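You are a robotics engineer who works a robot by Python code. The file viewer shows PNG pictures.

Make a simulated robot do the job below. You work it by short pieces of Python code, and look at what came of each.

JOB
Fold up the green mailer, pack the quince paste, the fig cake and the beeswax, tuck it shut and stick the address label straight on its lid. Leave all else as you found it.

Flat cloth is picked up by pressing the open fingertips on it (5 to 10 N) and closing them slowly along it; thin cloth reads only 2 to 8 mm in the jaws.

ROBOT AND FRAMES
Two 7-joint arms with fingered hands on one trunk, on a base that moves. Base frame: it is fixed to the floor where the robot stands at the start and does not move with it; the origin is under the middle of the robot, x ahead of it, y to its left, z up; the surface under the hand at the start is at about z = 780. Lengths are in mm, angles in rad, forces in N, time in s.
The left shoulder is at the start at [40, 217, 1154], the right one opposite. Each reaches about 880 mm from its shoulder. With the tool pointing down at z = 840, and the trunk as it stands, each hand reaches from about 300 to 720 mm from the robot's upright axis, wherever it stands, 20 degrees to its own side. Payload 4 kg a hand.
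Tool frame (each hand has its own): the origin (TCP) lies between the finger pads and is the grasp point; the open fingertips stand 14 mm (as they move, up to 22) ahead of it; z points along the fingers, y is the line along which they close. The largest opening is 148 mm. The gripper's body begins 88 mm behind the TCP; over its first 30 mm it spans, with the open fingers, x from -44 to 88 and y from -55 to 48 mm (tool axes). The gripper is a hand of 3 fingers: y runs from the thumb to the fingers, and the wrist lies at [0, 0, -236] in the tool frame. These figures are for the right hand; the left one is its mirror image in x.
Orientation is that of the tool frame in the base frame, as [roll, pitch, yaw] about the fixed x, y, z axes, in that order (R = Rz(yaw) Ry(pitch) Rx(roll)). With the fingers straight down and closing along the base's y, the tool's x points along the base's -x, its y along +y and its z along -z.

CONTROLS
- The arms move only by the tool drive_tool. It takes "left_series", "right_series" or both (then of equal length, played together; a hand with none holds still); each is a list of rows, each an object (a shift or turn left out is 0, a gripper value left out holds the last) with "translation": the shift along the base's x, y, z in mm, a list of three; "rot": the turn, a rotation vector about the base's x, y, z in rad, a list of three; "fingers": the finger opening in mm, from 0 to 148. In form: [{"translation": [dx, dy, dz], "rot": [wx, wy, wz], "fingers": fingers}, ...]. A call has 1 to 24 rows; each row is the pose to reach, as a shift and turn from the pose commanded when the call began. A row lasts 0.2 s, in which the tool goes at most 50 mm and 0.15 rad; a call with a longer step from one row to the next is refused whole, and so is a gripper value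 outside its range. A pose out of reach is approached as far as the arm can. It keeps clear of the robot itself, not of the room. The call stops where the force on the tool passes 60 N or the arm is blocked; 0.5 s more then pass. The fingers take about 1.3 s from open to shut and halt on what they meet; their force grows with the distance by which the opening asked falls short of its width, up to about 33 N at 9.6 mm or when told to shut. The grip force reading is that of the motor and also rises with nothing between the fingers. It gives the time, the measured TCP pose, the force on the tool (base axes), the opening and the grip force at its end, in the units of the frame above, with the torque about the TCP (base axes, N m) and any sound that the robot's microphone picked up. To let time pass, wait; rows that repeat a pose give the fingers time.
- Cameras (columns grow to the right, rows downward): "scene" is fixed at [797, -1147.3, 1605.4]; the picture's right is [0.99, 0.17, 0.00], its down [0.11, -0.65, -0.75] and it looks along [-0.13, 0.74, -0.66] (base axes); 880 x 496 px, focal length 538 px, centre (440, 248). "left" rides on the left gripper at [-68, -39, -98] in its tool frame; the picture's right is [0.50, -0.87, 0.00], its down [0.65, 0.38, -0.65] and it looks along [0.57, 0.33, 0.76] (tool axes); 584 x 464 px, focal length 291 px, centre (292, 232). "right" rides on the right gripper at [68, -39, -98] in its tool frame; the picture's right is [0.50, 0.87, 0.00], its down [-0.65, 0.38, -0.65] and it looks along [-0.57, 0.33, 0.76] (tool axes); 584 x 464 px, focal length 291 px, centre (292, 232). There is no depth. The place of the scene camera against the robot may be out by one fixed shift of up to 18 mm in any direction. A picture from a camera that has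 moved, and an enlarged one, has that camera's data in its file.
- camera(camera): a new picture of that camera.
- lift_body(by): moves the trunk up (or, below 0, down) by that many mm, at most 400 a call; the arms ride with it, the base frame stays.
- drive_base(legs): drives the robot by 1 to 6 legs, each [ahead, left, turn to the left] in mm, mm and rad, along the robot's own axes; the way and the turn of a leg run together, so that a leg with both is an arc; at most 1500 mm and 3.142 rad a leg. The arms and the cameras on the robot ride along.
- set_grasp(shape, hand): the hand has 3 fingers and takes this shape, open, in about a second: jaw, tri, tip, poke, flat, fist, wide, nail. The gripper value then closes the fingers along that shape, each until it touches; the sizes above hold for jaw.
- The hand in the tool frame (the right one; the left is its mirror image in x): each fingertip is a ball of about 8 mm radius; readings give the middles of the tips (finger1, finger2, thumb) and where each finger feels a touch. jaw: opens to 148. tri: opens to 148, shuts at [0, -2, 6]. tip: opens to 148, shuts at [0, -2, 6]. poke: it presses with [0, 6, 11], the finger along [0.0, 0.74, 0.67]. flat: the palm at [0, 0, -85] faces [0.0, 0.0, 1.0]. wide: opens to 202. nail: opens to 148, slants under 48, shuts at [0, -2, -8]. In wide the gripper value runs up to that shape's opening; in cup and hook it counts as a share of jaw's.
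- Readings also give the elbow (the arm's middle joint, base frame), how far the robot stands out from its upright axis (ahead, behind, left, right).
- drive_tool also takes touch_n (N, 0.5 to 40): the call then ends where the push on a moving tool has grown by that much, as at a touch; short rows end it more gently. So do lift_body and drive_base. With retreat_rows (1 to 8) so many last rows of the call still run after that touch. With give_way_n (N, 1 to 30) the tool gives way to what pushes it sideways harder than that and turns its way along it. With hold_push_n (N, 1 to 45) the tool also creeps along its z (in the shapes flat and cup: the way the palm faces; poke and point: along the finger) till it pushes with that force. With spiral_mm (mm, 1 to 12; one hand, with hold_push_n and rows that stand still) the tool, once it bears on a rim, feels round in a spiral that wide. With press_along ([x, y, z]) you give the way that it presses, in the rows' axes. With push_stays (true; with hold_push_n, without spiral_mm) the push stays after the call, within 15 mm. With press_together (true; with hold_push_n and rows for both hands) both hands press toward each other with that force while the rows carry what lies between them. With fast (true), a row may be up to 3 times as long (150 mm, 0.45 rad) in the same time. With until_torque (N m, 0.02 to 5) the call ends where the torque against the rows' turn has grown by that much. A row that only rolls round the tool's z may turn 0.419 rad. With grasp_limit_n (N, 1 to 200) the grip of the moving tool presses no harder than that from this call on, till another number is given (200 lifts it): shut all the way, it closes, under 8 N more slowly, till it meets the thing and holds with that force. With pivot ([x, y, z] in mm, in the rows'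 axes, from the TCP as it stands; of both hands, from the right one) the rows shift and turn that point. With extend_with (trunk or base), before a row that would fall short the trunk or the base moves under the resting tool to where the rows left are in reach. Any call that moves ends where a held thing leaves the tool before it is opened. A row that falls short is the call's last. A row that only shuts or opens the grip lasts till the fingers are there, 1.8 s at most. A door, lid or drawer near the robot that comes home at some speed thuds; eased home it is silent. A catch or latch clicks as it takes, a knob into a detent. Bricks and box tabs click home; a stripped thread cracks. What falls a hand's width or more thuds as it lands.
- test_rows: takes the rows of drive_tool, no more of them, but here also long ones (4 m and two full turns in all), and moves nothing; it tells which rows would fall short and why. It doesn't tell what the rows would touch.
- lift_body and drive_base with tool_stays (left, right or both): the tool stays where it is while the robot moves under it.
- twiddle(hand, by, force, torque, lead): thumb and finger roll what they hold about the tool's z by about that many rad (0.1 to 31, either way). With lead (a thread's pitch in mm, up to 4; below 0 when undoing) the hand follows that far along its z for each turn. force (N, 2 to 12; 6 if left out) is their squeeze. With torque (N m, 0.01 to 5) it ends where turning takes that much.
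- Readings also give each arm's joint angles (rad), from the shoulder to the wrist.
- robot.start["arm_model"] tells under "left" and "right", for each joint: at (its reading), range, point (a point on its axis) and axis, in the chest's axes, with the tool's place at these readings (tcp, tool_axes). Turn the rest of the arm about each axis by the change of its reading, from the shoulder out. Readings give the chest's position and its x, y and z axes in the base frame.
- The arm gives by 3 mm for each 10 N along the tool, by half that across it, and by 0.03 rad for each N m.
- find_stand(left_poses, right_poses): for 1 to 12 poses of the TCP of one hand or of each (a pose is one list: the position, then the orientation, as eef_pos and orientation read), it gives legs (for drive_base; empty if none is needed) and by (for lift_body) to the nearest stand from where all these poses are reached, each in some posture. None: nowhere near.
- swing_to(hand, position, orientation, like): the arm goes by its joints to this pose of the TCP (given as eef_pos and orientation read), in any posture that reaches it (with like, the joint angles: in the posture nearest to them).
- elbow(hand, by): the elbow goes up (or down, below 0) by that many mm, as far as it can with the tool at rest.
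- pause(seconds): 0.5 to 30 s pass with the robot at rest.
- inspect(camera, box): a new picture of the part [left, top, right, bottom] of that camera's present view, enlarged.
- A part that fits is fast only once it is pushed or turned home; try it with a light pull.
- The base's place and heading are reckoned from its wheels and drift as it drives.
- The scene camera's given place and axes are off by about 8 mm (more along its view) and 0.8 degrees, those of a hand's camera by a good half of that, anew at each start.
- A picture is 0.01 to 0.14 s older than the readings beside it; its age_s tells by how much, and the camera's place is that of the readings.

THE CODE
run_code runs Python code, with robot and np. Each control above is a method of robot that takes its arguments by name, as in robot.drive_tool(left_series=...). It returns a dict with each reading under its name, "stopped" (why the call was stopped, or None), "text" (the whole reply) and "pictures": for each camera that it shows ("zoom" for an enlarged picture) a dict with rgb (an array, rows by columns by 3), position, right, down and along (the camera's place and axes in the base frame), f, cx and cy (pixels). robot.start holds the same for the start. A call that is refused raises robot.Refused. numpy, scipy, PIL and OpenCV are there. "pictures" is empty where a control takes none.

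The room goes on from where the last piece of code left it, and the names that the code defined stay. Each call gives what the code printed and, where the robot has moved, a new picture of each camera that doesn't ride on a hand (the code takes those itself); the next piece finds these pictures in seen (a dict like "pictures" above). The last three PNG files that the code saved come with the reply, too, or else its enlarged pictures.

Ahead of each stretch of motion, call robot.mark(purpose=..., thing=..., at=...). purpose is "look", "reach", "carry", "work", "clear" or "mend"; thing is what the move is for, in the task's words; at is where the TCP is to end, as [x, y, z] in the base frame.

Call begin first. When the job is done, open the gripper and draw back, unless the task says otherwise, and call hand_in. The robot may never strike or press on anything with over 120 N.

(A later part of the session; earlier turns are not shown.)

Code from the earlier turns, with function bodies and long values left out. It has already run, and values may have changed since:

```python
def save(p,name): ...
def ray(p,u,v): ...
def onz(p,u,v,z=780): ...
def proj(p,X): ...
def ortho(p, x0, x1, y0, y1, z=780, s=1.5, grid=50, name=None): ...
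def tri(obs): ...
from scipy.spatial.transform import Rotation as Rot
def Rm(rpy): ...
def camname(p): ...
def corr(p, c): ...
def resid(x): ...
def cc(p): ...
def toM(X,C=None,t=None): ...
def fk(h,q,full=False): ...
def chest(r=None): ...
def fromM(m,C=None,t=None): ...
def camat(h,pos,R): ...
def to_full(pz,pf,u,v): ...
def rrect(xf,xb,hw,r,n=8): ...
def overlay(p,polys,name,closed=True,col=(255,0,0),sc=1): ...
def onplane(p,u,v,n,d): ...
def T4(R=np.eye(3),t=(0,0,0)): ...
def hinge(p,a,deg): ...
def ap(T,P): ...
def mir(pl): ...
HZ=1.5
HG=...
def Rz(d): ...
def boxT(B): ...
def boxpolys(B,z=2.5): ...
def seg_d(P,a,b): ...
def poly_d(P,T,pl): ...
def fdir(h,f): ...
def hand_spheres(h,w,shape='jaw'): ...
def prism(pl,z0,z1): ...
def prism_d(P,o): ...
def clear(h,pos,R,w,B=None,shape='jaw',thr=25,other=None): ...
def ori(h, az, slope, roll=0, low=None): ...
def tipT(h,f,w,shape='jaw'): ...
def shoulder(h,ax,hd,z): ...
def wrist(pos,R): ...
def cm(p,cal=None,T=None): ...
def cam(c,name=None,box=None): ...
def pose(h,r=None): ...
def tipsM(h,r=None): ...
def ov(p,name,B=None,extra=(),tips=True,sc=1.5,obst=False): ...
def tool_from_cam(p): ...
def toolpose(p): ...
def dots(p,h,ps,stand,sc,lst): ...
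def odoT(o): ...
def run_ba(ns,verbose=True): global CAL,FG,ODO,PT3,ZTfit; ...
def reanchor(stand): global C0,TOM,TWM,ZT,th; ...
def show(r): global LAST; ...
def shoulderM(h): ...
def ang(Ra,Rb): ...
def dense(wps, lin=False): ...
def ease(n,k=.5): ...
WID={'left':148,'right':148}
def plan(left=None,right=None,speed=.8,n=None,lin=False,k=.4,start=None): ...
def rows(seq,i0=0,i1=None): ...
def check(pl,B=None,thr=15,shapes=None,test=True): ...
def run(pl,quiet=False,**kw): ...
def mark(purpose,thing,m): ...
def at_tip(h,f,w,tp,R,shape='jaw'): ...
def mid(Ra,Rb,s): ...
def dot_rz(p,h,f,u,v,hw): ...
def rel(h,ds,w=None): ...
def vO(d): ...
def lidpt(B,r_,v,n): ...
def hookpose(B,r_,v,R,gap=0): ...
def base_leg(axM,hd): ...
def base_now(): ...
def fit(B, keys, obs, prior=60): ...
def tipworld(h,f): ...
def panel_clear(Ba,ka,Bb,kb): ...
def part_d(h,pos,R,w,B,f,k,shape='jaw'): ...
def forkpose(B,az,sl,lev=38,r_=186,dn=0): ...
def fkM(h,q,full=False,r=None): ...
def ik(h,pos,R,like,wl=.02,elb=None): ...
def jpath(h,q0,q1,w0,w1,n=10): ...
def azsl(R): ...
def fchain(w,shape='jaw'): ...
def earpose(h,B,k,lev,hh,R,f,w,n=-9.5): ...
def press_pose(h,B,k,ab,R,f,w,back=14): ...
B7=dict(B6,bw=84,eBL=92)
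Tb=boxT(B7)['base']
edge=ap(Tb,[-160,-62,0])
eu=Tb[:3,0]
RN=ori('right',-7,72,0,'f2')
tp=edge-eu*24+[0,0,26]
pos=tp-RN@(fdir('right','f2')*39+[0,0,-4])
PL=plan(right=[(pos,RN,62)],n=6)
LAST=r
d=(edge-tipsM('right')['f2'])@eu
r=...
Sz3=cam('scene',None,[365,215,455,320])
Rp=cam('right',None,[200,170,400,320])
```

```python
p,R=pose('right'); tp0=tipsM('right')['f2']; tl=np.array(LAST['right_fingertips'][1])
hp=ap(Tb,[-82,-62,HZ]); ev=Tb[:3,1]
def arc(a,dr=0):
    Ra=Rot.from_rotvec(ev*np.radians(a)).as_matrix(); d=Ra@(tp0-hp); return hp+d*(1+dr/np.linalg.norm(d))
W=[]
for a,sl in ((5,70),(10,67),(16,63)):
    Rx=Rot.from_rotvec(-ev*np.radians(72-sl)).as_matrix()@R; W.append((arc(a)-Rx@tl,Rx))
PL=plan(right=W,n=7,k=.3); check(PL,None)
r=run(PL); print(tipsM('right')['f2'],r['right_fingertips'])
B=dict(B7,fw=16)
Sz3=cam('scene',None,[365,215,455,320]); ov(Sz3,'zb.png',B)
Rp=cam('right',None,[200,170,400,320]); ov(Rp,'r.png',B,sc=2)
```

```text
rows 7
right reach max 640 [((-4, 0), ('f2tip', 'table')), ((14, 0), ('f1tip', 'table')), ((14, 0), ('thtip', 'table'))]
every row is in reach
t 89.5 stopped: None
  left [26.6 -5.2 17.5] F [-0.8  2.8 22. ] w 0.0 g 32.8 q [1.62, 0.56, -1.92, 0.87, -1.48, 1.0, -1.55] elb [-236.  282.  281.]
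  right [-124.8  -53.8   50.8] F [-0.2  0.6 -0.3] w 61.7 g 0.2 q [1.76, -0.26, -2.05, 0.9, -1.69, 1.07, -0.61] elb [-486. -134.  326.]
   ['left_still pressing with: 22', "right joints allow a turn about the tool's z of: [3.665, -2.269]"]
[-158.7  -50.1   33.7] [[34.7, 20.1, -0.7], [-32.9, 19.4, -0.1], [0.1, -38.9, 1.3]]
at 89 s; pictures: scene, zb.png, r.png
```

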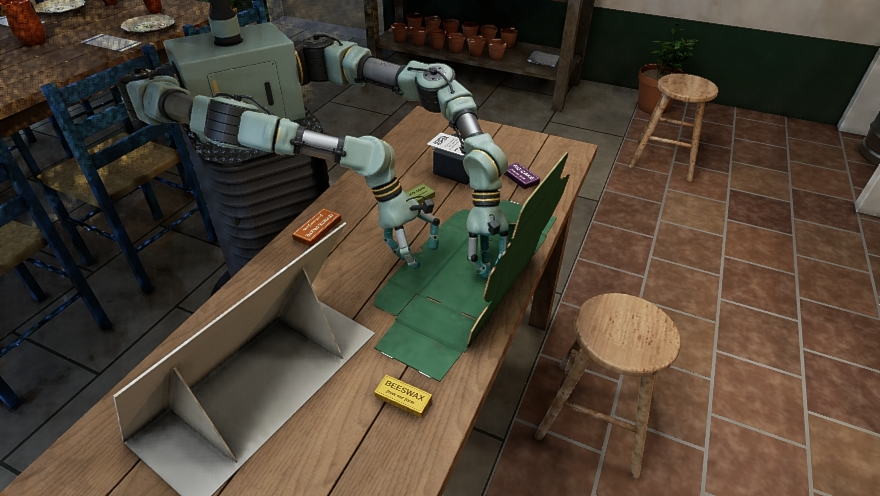

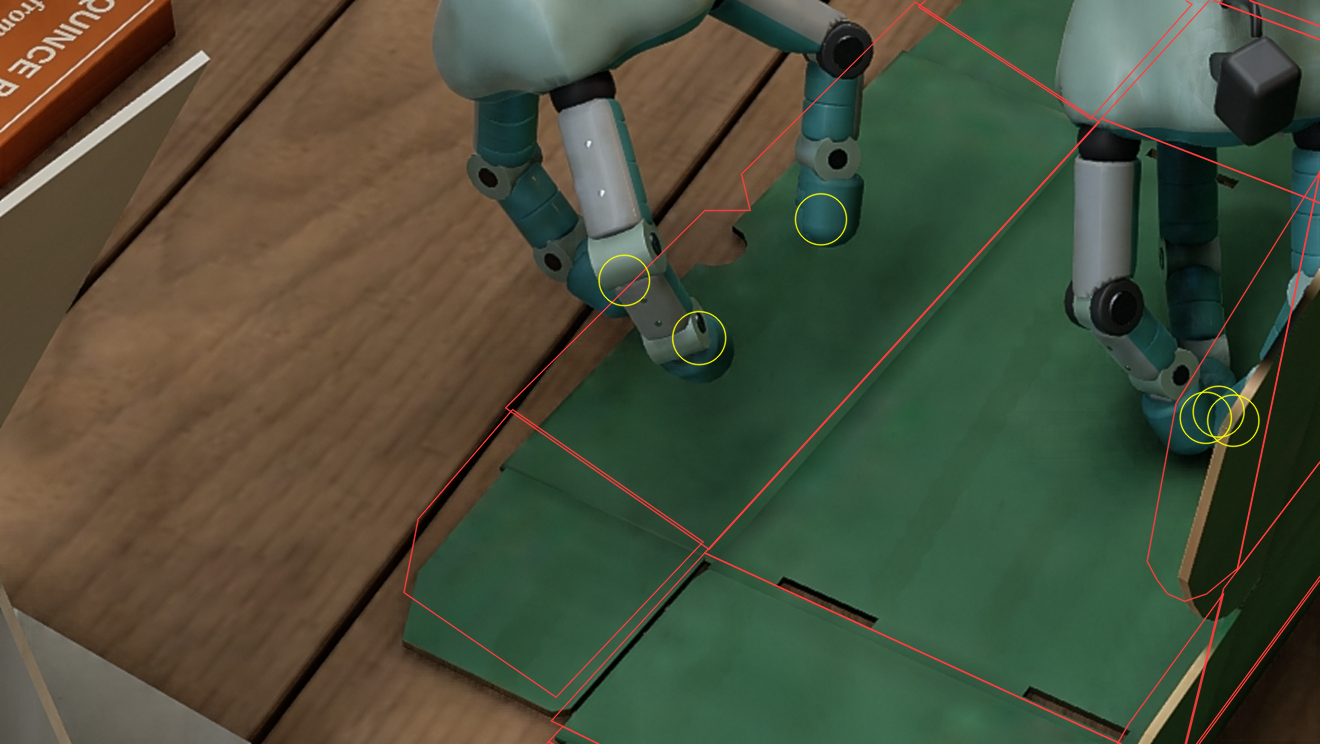

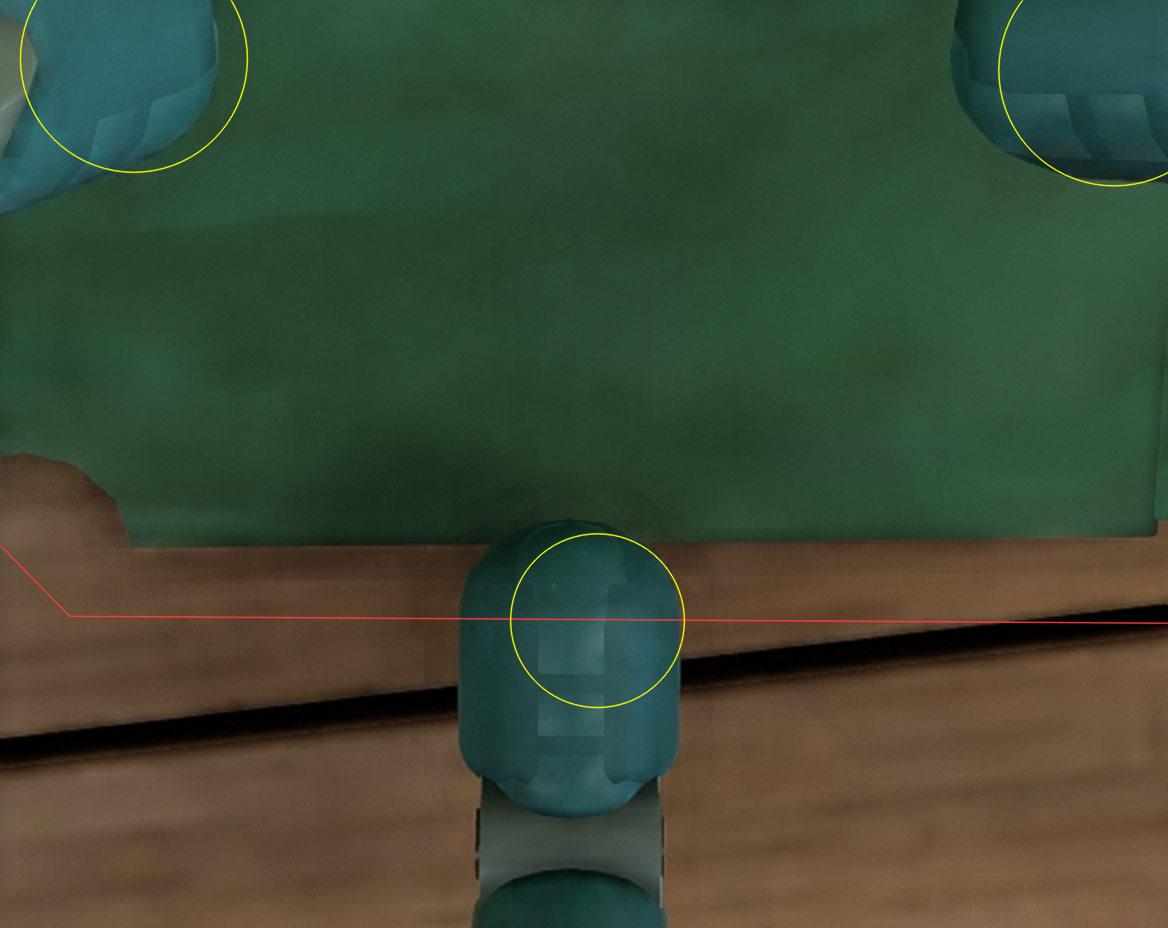

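```python
Sa=cam('scene',None,[360,190,580,390]); ov(Sa,'za.png',B7)
Lp=cam('left'); ov(Lp,'l.png',B7,sc=2); Rp=cam('right'); ov(Rp,'r.png',B7,sc=2)
print([dot_rz(Rp,'right',f,u/2,v/2,8.7) for f,u,v in (('th',148,385),('th',355,330),('f1',1043,395),('f1',866,309))])
```

```text
[array([ 67.6, -46.3]), array([ 51.4, -17.6]), array([ 65.8, -47. ]), array([ 56.5, -15.2])]
at 89 s; pictures: za.png, l.png, r.png
```

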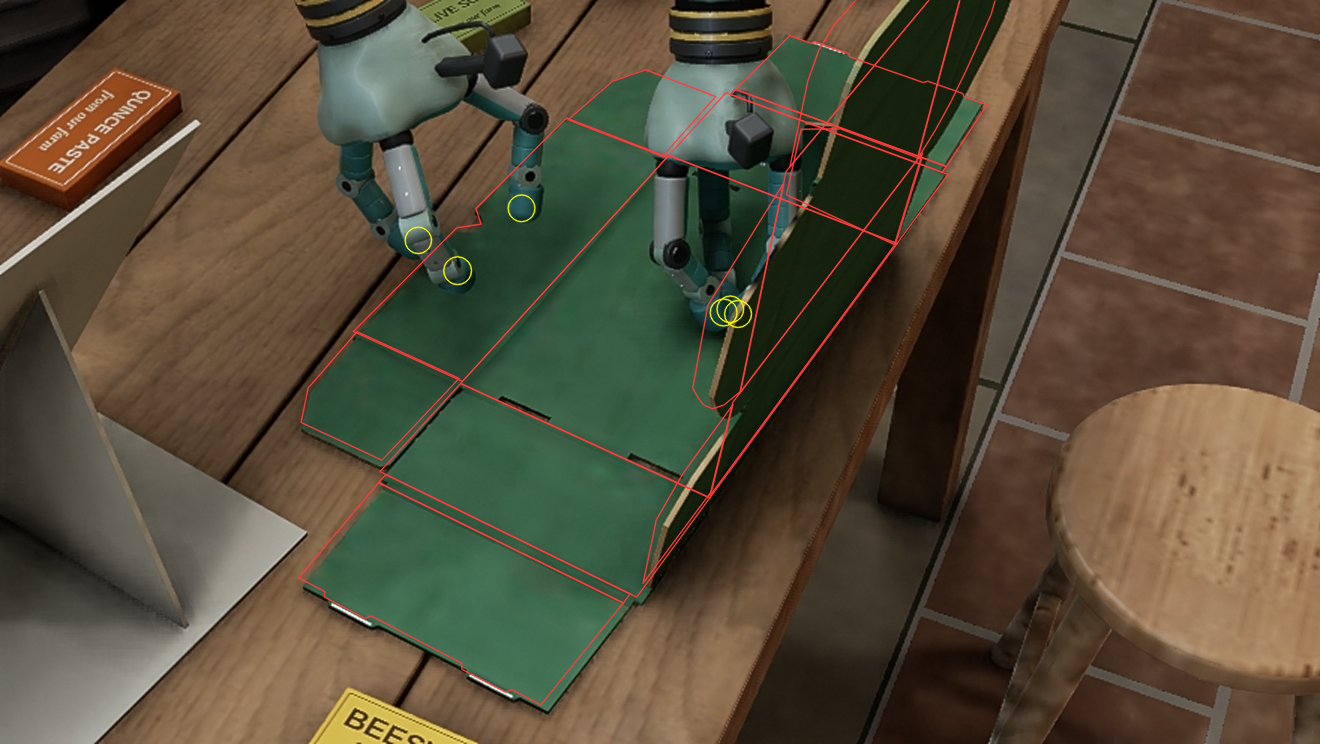

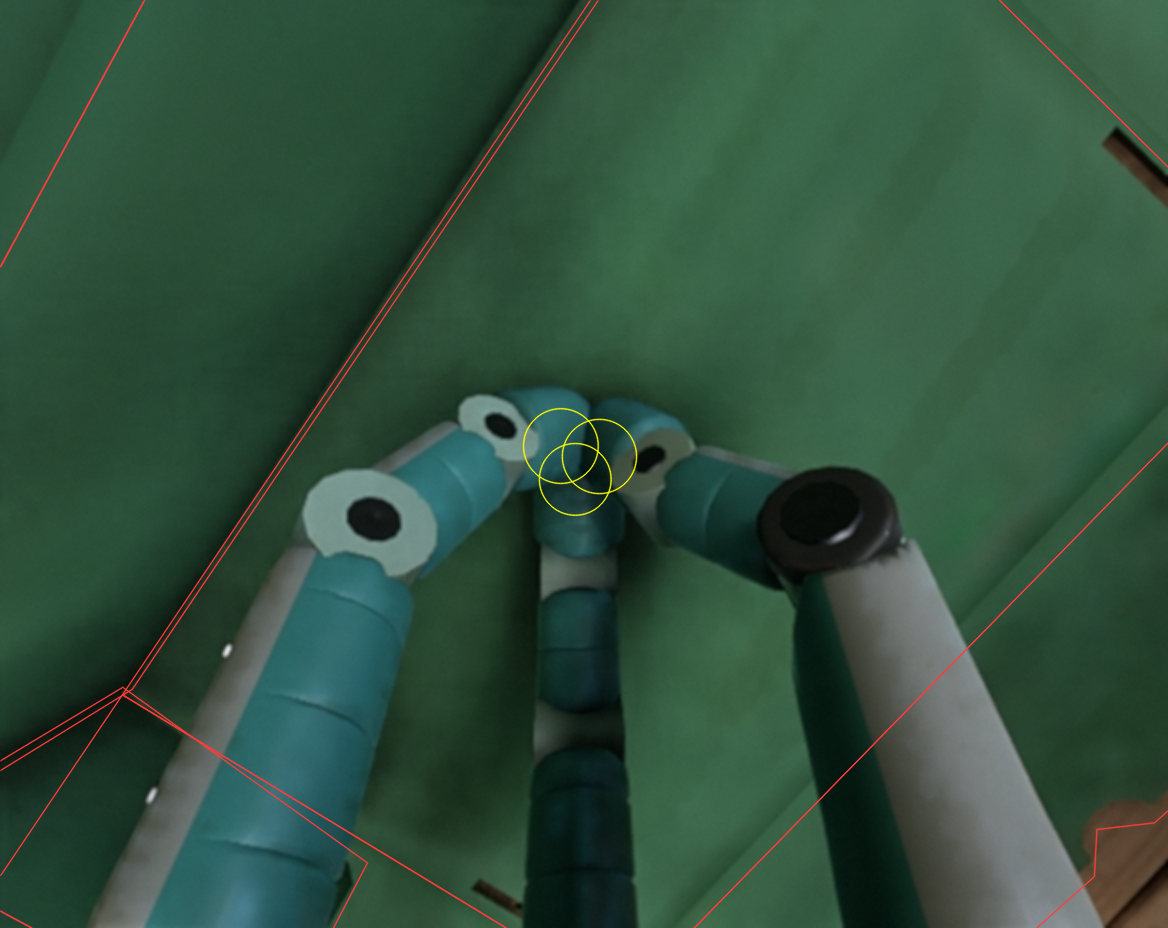

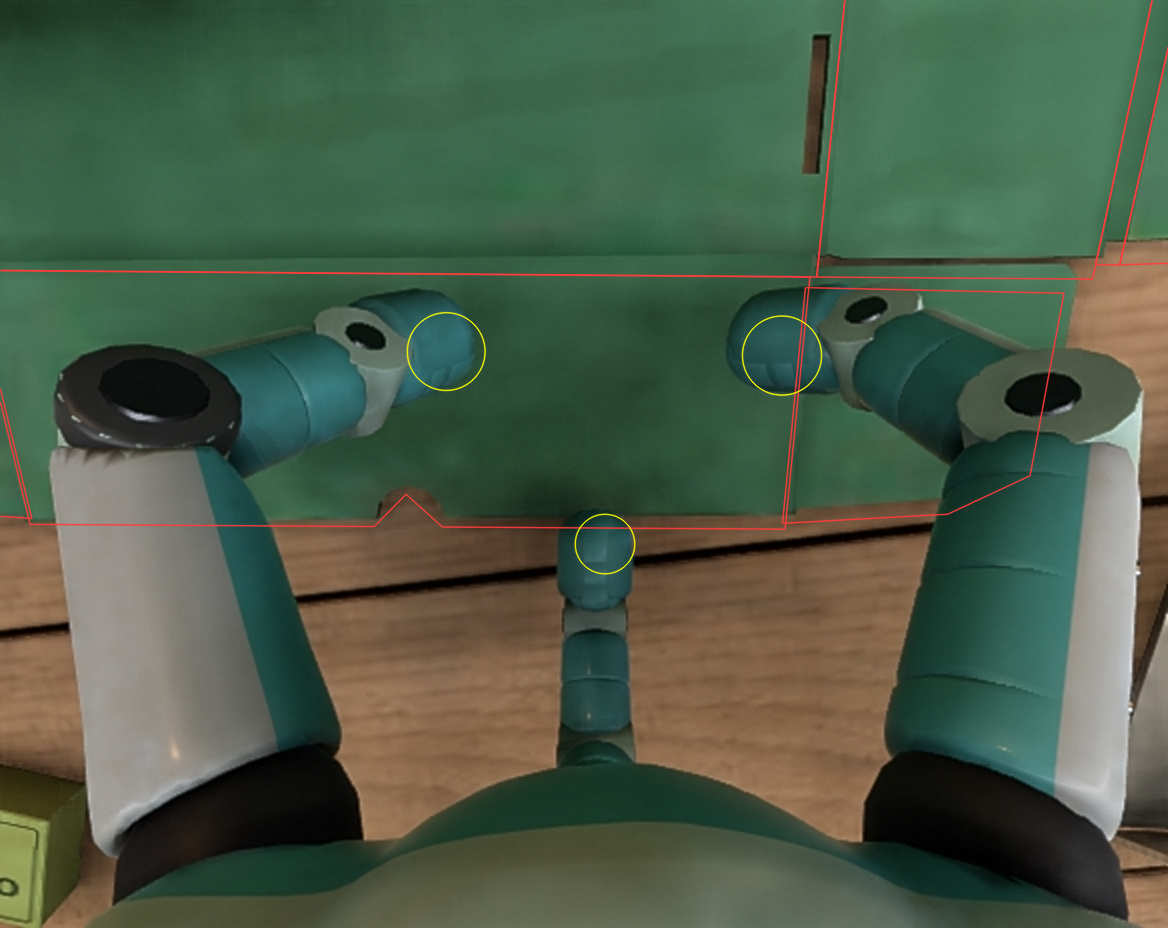

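```python
B8=fit(B7,['u','v','yaw','bw'],[(Sa,1.5,'iR',(-75,-288),(303,587)),(Sa,1.5,'iR',(75,-288),(551,711)),(Sa,1.5,'eFR',(-141.5,-198),(302,428)),(Sa,1.5,'base',(-43,-119),(525,409)),(Sa,1.5,'base',(43,-119),(654,466)),(Sa,1.5,'iL',(75,288),(984,104)),(Sa,1.5,'eFL',(-141.5,198),(645,70)),(Sa,1.5,'eBR',(141.5,-198),(665,528)),(Sa,1.5,'wR',(229,-184),(713,398)),(Rp,2,'base',(-43,-119),(817,104)),(Lp,2,'base',(-58,119),(480,884))])
_fj=fchain
def fchain(w,shape='jaw'):
    if shape!='nail': return _fj(w)
    k=[0,36,62,140,148]; f=lambda a:np.interp(w,k,a)
    return [np.array([38,-90.]),np.array([f([52,63,66.5,67,67]),f([-41,-44.5,-46.5,-47,-47])]),np.array([f([30,47.5,55,76,79]),f([-14,-15,-15.5,-15,-15])]),np.array([8+w/2,f([-8,-8.5,.3,7.5,6])])]
Tb=boxT(B8)['base']; eu,ev=Tb[:3,0],Tb[:3,1]; yaw=B8['yaw']
RP=ori('left',yaw,64,90,'f2'); print('f2 dir',RP@fdir('left','f2'))
pin=ap(boxT(B8)['eBL'],[82+54,121+46,HZ]); print(pin)
pP=pin-RP@np.array([0,0,6.])-ev*0
print(clear('left',pP,RP,40,B8,thr=30),np.linalg.norm(wrist(pP,RP)-shoulderM('left')))
RU=ori('right',yaw,36,0); wu=60
def under(B,a,rad,n,R,v=-50):
    m=(tipT('right','f1',wu,'nail')+tipT('right','f2',wu,'nail'))/2
    return ap(boxT(dict(B,fw=a))['fw'],[-82-rad,v,n])-R@m
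pU=under(B8,0,108,13,RU); print(pU,clear('right',pU,RU,wu,B8,'nail',thr=20))
pl_,Rl_=pose('left'); pr_,Rr_=pose('right')
WL=[(pl_+[-3,8,45],mid(Rl_,RP,.2),10),(pP+[-22,-25,55],mid(Rl_,RP,.8),38),(pP+[-14,0,38],RP,42),(pP,RP,42)]
WR=[(pr_+[-35,0,12],mid(Rr_,RU,.5),wu),(pU,RU,wu)]
PL=plan(left=WL,right=WR,speed=.6); check(PL,B8,thr=20)
```

```text
{'u': 4.1, 'v': -9.4, 'yaw': -6.8, 'bw': 81.7} res [ 1.1 -1.3 -1.3  0.2  2.   0.5  0.9  0.1  2.5  1.5  2.5  1.5  0.8  1.8
  2.4 -0.6 -0.6  0.2  1.8  3.  42.6 26.7]
f2 dir [ 0.1  1.  -0. ]
[ 62.2 103.9  61.5]
[(3, 'thtip', 'eBL'), (4, 'f1tip', 'eBL'), (16, 'f1tip', 'bw'), (17, 'f1', 'lid'), (18, 'f2tip', 'eBL'), (19, 'f1', 'wL')] 593.6334538948146
[-179.1  -37.8   28.1] [(4, 'f1tip', 'table'), (4, 'f2tip', 'table')]
rows 13
left reach max 615 [((-4, 0), ('f2tip', 'base')), ((-1, 0), ('f2tip', 'table')), ((2, 0), ('f1tip', 'base')), ((2, 0), ('thtip', 'base')), ((3, 13), ('thtip', 'eBL')), ((5, 0), ('f1tip', 'table')), ((5, 0), ('thtip', 'table')), ((5, 13), ('f1tip', 'eBL')), ((15, 13), ('f1tip', 'bw')), ((16, 13), ('f1', 'lid'))]
right reach max 610 [((4, 13), ('f1tip', 'table')), ((4, 13), ('f2tip', 'table'))]
every row is in reach
at 89 s; pictures: scene
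```

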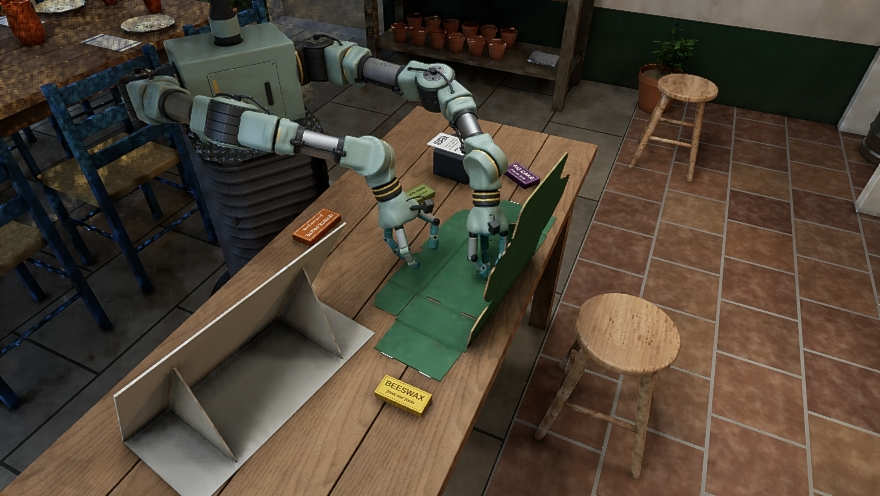

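```python
WL=[(pl_+[-3,8,45],mid(Rl_,RP,.2),10),(pP+[-22,-30,58],mid(Rl_,RP,.8),38),(pP+[-14,-7,42],RP,44),(pP-ev*7,RP,44)]
PL=plan(left=WL,right=WR,speed=.55)
mark('reach','the left back ear of the green mailer',pP)
r=run(PL); print(tipsM('left'),tipsM('right'))
Lp=cam('left'); ov(Lp,'l.png',B8,sc=2); Sa=cam('scene',None,[360,150,600,390]); ov(Sa,'za.png',B8)
```

```text
t 93.6 stopped: None
  left [56.2 97.1 52. ] F [ 0.9  0.3 -0.1] w 44.4 g 0.1 q [1.83, 0.6, -2.2, 1.06, -1.85, 1.17, -1.97] elb [-236.  305.  337.]
  right [-178.4  -38.8   29.1] F [ 0.8 -0.1 -0.4] w 60.1 g 0.1 q [1.84, -0.12, -2.26, 1.68, -2.87, 1.01, 1.75] elb [-505. -184.  354.]
   ["left joints allow a turn about the tool's z of: [1.047, -5.411]", "right joints allow a turn about the tool's z of: [1.396, -5.061]"]
{'f1': array([80.4, 78.9, 58. ]), 'f2': array([ 62.5, 126.5,  48. ]), 'th': array([34.2, 84.5, 34.5])} {'f1': array([-193.8,  -71. ,   13.4]), 'f2': array([-187.7,   -4.9,   13.8]), 'th': array([-157. ,  -40.9,   60.8])}
at 94 s; pictures: scene, l.png, za.png
```

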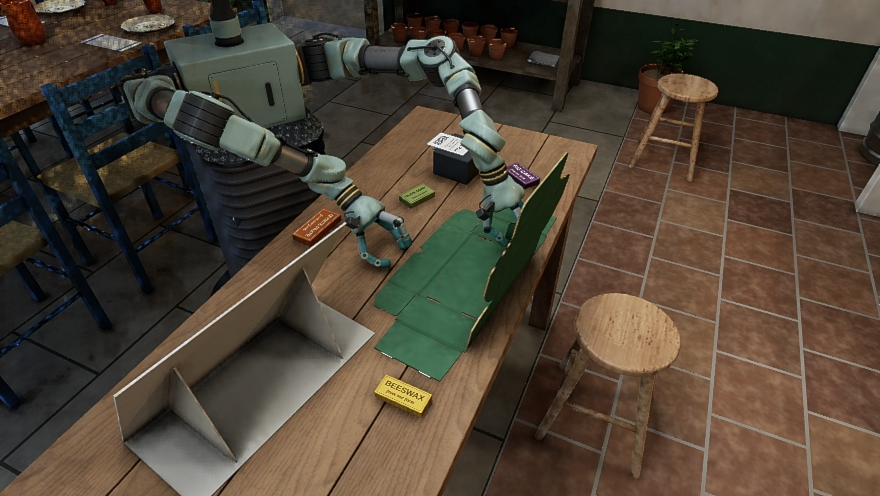

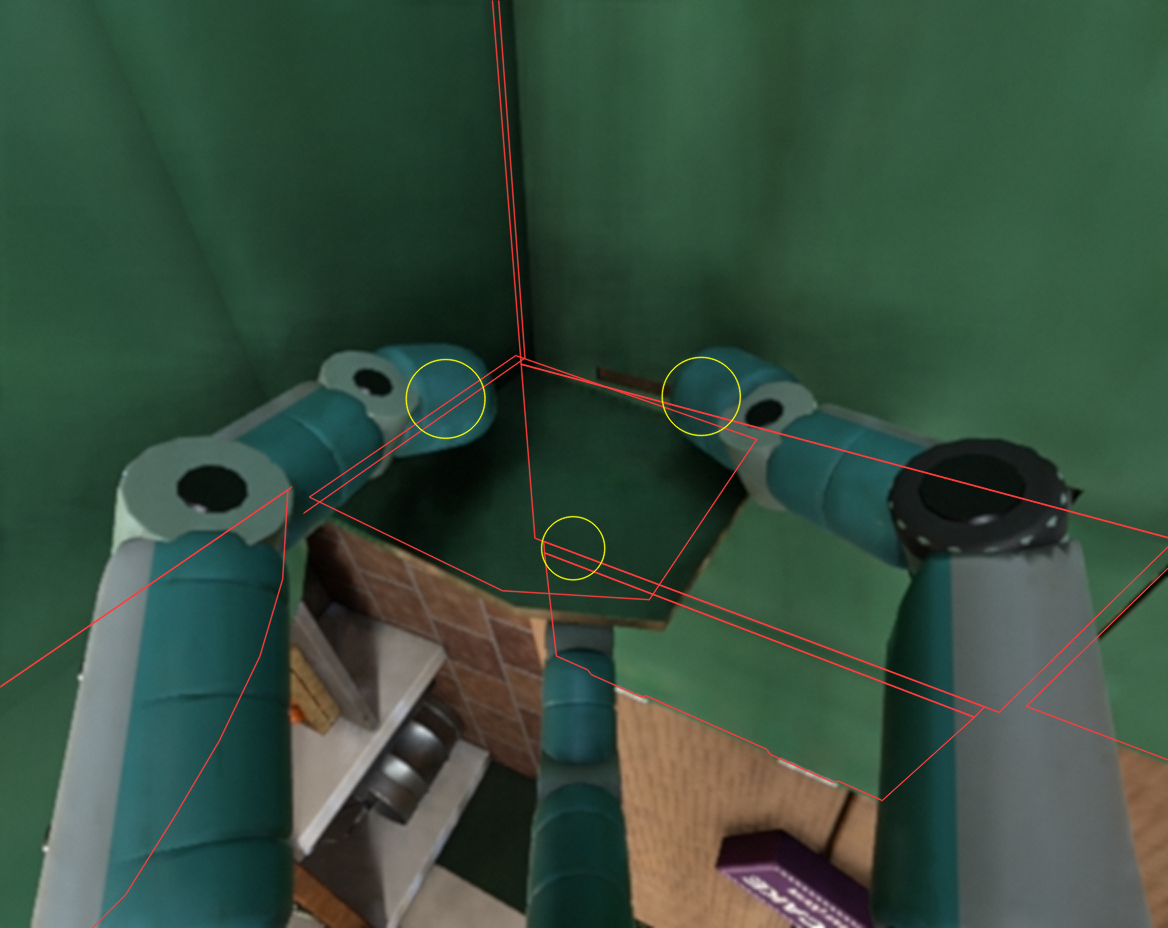

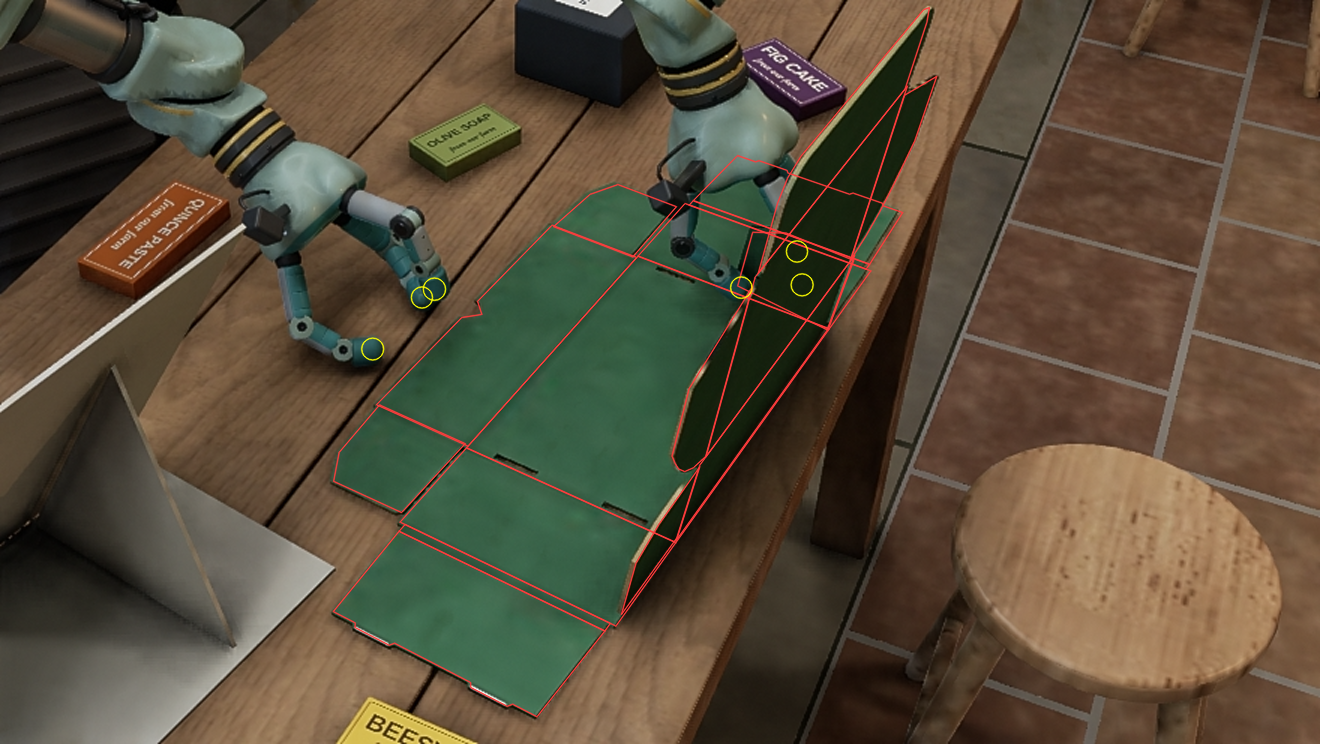

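```python
p,R=pose('left')
mark('work','the green mailer',p+ev*2-eu*28+[0,0,50])
r=robot.drive_tool(left_series=rel('left',[ev*3,ev*6],w=20)+rel('left',[ev*6],w=0),grasp_limit_n=20); WID['left']=0; show(r); print(tipsM('left'))
p,R=pose('left')
Rt=Rot.from_rotvec(eu*np.radians(6)+ev*np.radians(2)+np.array([0,0,np.radians(4)])).as_matrix()@R
PL=plan(left=[(p-ev*7-eu*28+[0,0,50],Rt,0)],n=7,k=.7)
r=run(PL)
Sa=cam('scene',None,[360,150,600,390]); ov(Sa,'za.png',B8); Rp=cam('right'); ov(Rp,'r.png',B8,sc=2)
```

```text
t 96.0 stopped: None
  left [ 56.9 103.3  50. ] F [-0.1 -0.4  0.7] w 2.0 g 10.5 q [1.83, 0.61, -2.2, 1.07, -1.85, 1.17, -1.97] elb [-237.  307.  338.]
  right [-177.6  -38.9   28.9] F [-0.8 -0.3 -0.3] w 60.1 g 0.1 q [1.84, -0.12, -2.26, 1.68, -2.86, 1.01, 1.75] elb [-505. -184.  354.]
   ["left joints allow a turn about the tool's z of: [1.047, -5.411]"]
{'f1': array([65.7, 98.3, 46.7]), 'f2': array([ 62.4, 120.3,  45.2]), 'th': array([ 53.5, 100.2,  42.1])}
t 98.0 stopped: None
  left [ 28.9  98.4 101.8] F [-0.  -0.3 -0.7] w 1.4 g 20.3 q [1.94, 0.56, -2.21, 1.11, -1.93, 1.42, -1.98] elb [-247.  290.  369.]
  right [-177.6  -39.    29. ] F [ 0.2  0.5 -0.1] w 60.1 g 0.1 q [1.85, -0.12, -2.26, 1.68, -2.86, 1.01, 1.75] elb [-510. -185.  351.]
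   ['left_touch: [-, [5.3, 4.3, 3.9], -]', "left joints allow a turn about the tool's z of: [1.047, -5.411]"]
at 98 s; pictures: scene, za.png, r.png
```

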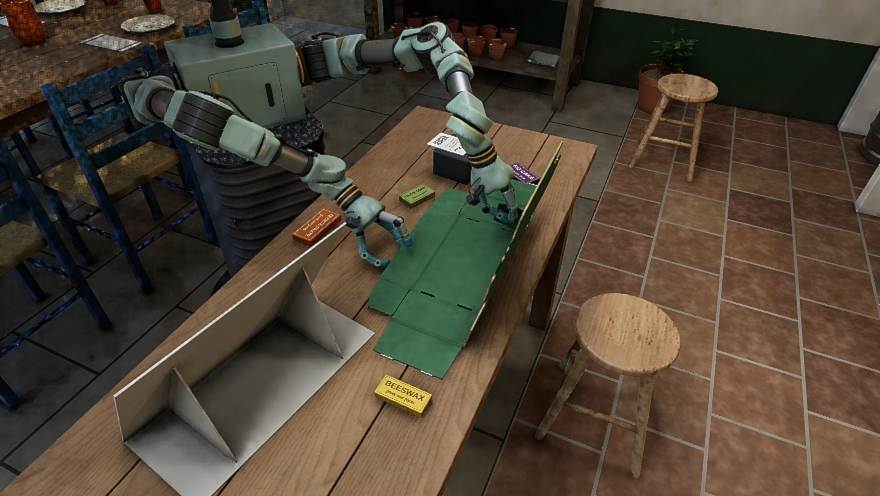

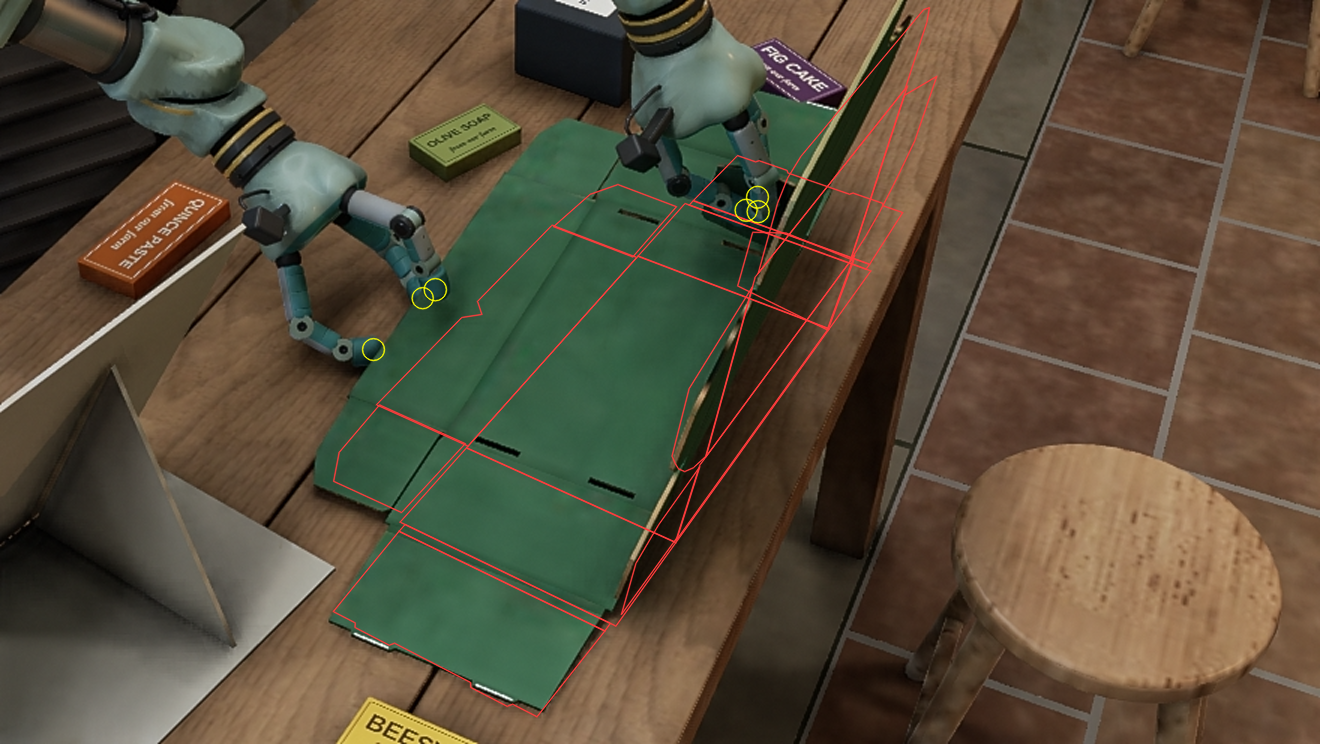

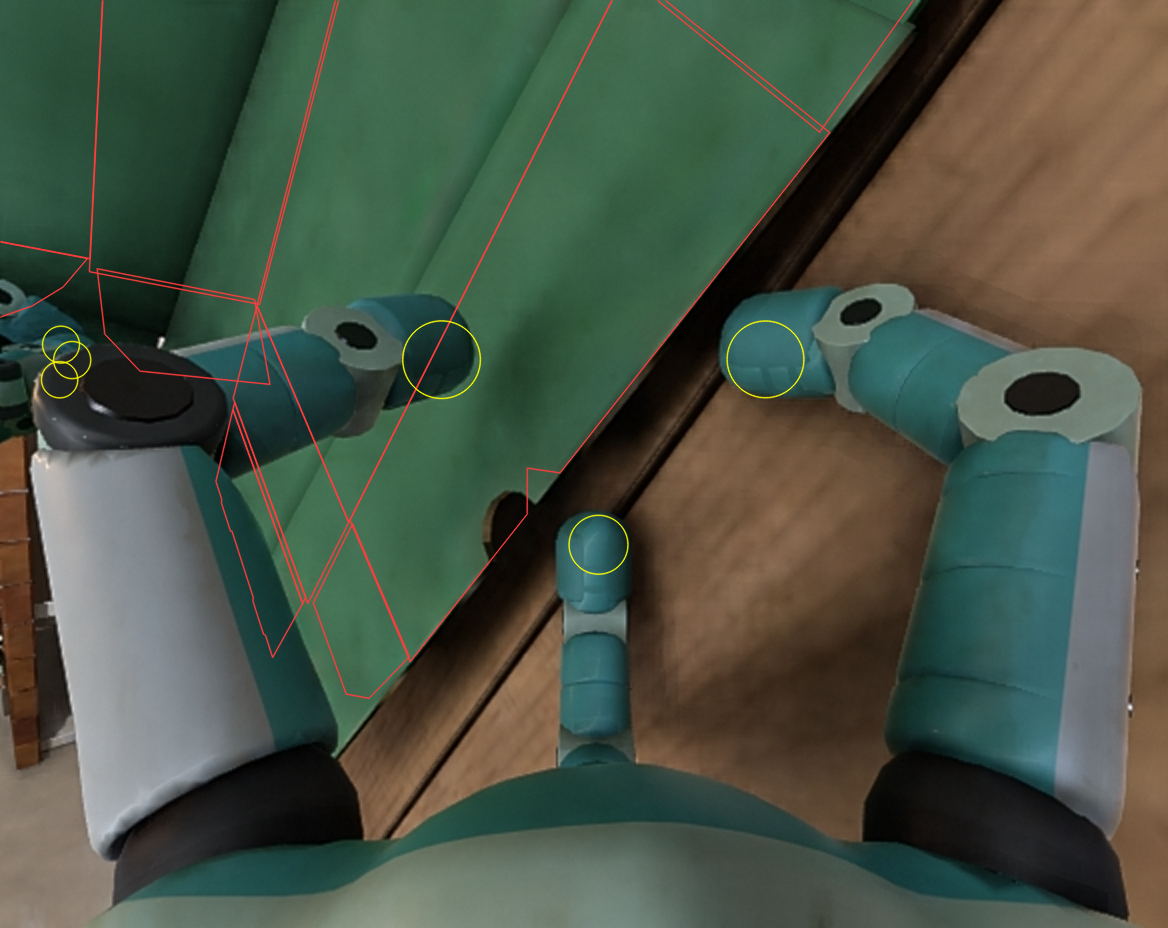

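```python
def boxT(B):
    T={'base':T4(Rz(B['yaw'])@Rot.from_euler('xy',[B.get('roll',0),B.get('pitch',0)],degrees=True).as_matrix(),(B['u'],B['v'],B.get('z',0)))}
    for k,(par,p,a) in HG.items(): T[k]=T[par]@hinge(p,a,B[k])
    return T
B9=fit(dict(B8,z=30,roll=6,pitch=0),['u','v','yaw','z','roll','pitch','sR'],[(Sa,1.5,'iR',(-75,-288),(330,621)),(Sa,1.5,'iR',(75,-288),(541,709)),(Sa,1.5,'eFR',(-141.5,-198),(314,486)),(Sa,1.5,'base',(-43,-119),(498,446)),(Sa,1.5,'base',(43,-119),(611,488)),(Sa,1.5,'base',(-43,119),(638,215)),(Sa,1.5,'eFL',(-141.5,198),(573,119)),(Rp,2,'fw',(-160,-11),(536,505)),(Rp,2,'fw',(-160,11),(494,562)),(Rp,2,'fw',(-160,-122),(915,27))])
print(ap(boxT(B9)['fw'],[[-160,v,0] for v in (-90,-50,-15,30)]),tipsM('right'))
```

```text
{'u': -18.5, 'v': -11.7, 'yaw': -2.0, 'z': 36.4, 'roll': 8.2, 'pitch': -0.1, 'sR': 2.5} res [-1.6 -0.7  1.3  1.  -0.3 -1.3 -0.6 -0.6  0.8 -0.6  0.8  0.6 -3.8 -0.5
  1.  -1.3 -1.2 -0.6  0.2  0.7]
[[-181.4  -95.2   23.2]
 [-180.1  -55.6   28.9]
 [-178.9  -21.    33.9]
 [-177.4   23.5   40.4]] {'f1': array([-193. ,  -71.3,   13.4]), 'f2': array([-186.9,   -5.2,   13.6]), 'th': array([-156.2,  -41. ,   60.7])}
at 98 s; pictures: none, as the robot has not moved
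```

```python
yaw=B9['yaw']; RU=ori('right',yaw,35,0)
pr_,Rr_=pose('right')
m=(tipT('right','f1',wu,'nail')+tipT('right','f2',wu,'nail'))/2
tgt=np.array([-165.5,-42,11.8])-RU@m
PL=plan(right=[(tgt,RU,wu)],n=4,k=.6); check(PL,B9)
mark('reach','the front wall of the green mailer',tgt)
r=run(PL); print(tipsM('right'))
p,R=pose('left')
Rt=Rot.from_rotvec(-eu*np.radians(7)+ev*np.radians(3)).as_matrix()@R
PL=plan(left=[(p+ev*8+[4,0,-44],Rt,0)],n=6,k=.7)
mark('work','the green mailer',PL['left'][-1][0])
r=run(PL)
Sa=cam('scene',None,[360,150,600,390]); ov(Sa,'za.png',dict(B9,z=8,roll=0,pitch=5.5,v=-8)); Rp=cam('right'); ov(Rp,'r.png',dict(B9,z=8,roll=0,pitch=5.5,v=-8),sc=2)
```

```text
rows 4
right reach max 501 [((1, 4), ('f1', 'fw')), ((3, 3), ('f1tip', 'table')), ((3, 3), ('f2tip', 'table')), ((5, 1), ('f1tip', 'fw')), ((13, 4), ('f2', 'fw')), ((14, 2), ('f2tip', 'fw'))]
right hand would fall short: row 2, 3, 4 (row 2: joint 5 at its end (1 is at the shoulder); short by 3.0 mm and 0.017 rad; another posture of the arm reaches the last pose; with extend_with the robot looks for a place from which the rows are in reach)
t 98.9 stopped: None
  left [ 28.5  98.6 101.6] F [-0.3  0.1 -0.8] w 1.4 g 19.9 q [1.93, 0.56, -2.21, 1.12, -1.93, 1.42, -1.97] elb [-243.  291.  376.]
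  right [-171.6  -41.7   29.9] F [-0.3 -0.4  0.9] w 60.1 g 0.0 q [1.86, -0.15, -2.31, 1.66, -2.87, 0.95, 1.83] elb [-503. -173.  363.]
   ['left_touch: [-, [5.2, 4.5, 4.7], -]', 'right hand out of reach, approached as far as the arm can: row 2 (row 2: joint 5 at its end (1 is at the shoulder); short by 4.0 mm and 0.017 rad)', "right joints allow a turn about the tool's z of: [1.396, -5.061]"]
{'f1': array([-186.6,  -74. ,   14. ]), 'f2': array([-181.1,   -7.8,   14.6]), 'th': array([-150.3,  -43.6,   61.7])}
t 100.6 stopped: None
  left [ 33.8 106.4  58.1] F [ 0.1  0.1 -0.6] w 1.4 g 19.1 q [1.83, 0.64, -2.13, 1.1, -1.87, 1.3, -1.98] elb [-235.  316.  341.]
  right [-171.5  -41.7   30.1] F [-0.1  0.2 -0.1] w 60.1 g 0.1 q [1.86, -0.14, -2.31, 1.66, -2.87, 0.95, 1.83] elb [-503. -173.  363.]
   ['left_touch: [-, [4.7, 3.1, 4.6], -]', 'right_touch: [[33.4, 13.8, 7.3], -, -]', "left joints allow a turn about the tool's z of: [0.873, -5.411]"]
at 101 s; pictures: scene, za.png, r.png
```

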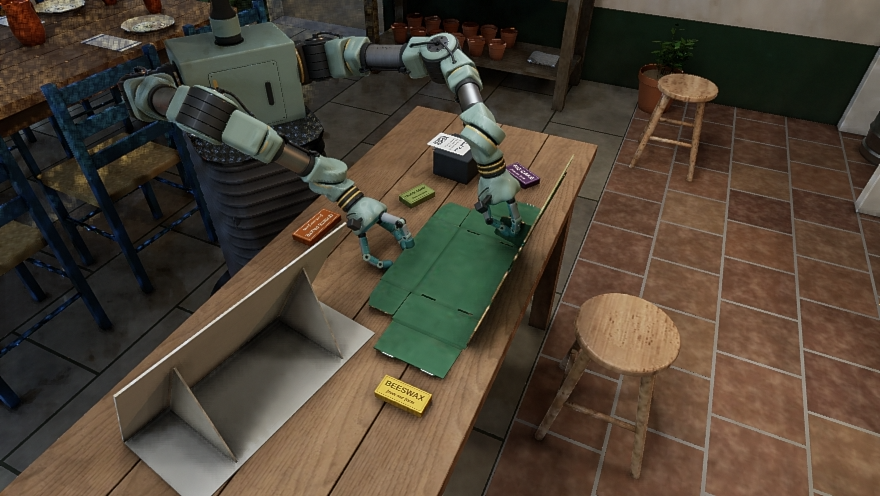

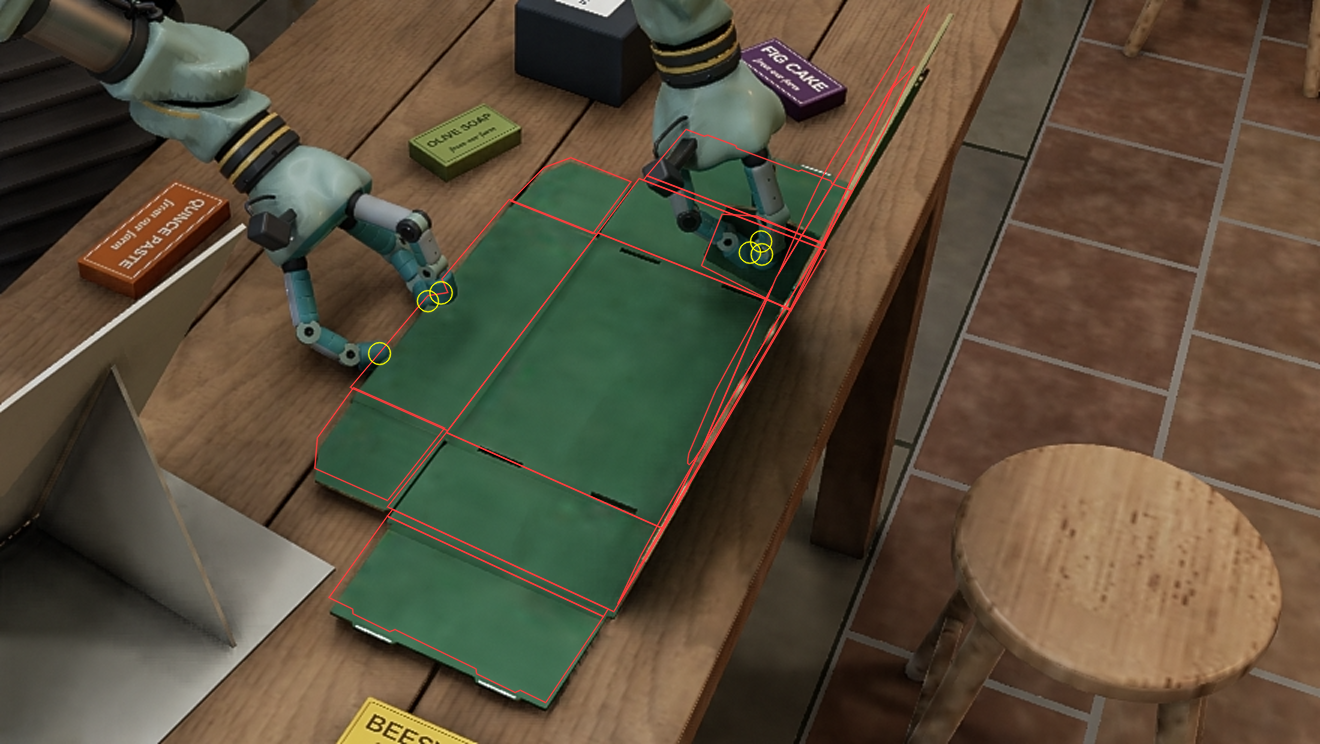

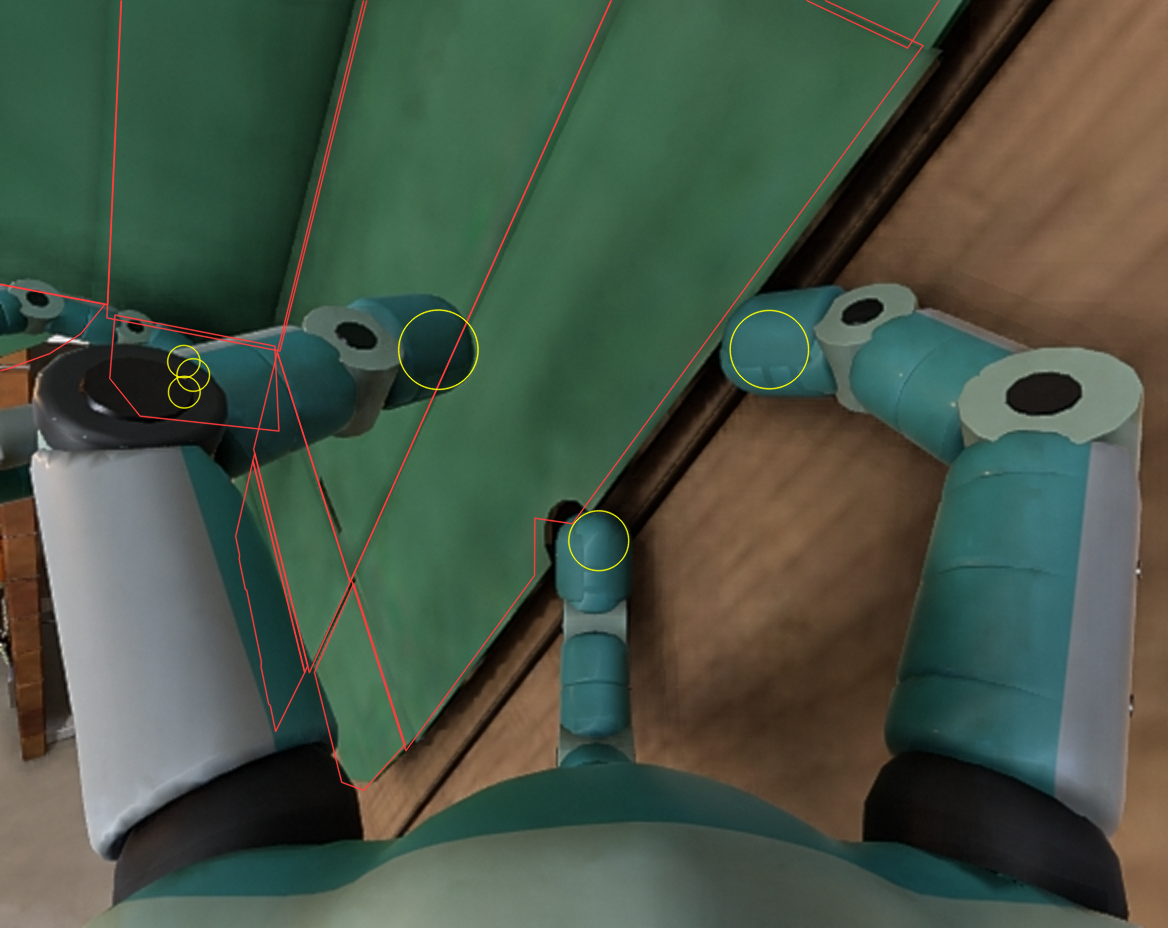

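```python
def okrows(pl):
    n=len(next(iter(pl.values()))); idx=list(range(n)) if n<=25 else sorted(set(np.linspace(0,n-1,25).round().astype(int)))
    t=robot.test_rows(**{h+'_series':rows([pl[h][i] for i in idx]) for h in pl})['text']
    return ('every row is in reach' in t), t.split('\n')[0][:200]
Bf=dict(B9,z=0,roll=0,pitch=0,v=-8,u=-17)
for az,sl in ((-2,42),(-2,45),(-8,40),(-10,44)):
    RU=ori('right',az,sl,0); tgt=np.array([-166,-12,11.8])-RU@m
    W=[(np.array([-192,-25,14])-RU@m,RU,wu),(tgt,RU,wu)]
    PL=plan(right=W,n=6); print(az,sl,okrows(PL),clear('right',tgt,RU,wu,B9,'nail',thr=15))
    Wf=[(under(Bf,a,rad,n,ori('right',az,s2,0),-5),ori('right',az,s2,0),wu) for a,rad,n,s2 in ((30,66,-10,sl),(60,64,-9,sl-3),(90,64,-9,38),(126,64,-9,38))]
    print('   ',okrows(plan(right=W+Wf,n=24)))
```

```text
-2 42 (True, 'every row is in reach') [(3, 'f1', 'fw'), (3, 'f1tip', 'table'), (3, 'f2tip', 'table'), (7, 'thtip', 'fw'), (15, 'f2', 'fw')]
    (True, 'every row is in reach')
-2 45 (True, 'every row is in reach') [(2, 'f1', 'fw'), (3, 'f1tip', 'table'), (3, 'f2tip', 'table'), (5, 'thtip', 'fw'), (14, 'f2', 'fw')]
    (True, 'every row is in reach')
-8 40 (True, 'every row is in reach') [(3, 'f1tip', 'table'), (3, 'f2tip', 'table'), (6, 'f1', 'fw'), (9, 'thtip', 'fw'), (14, 'f2', 'fw')]
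    (True, 'every row is in reach')
-10 44 (True, 'every row is in reach') [(3, 'f1tip', 'table'), (3, 'f2tip', 'table'), (6, 'f1', 'fw'), (6, 'thtip', 'fw'), (11, 'f2', 'fw')]
    (True, 'every row is in reach')
at 101 s; pictures: scene
```

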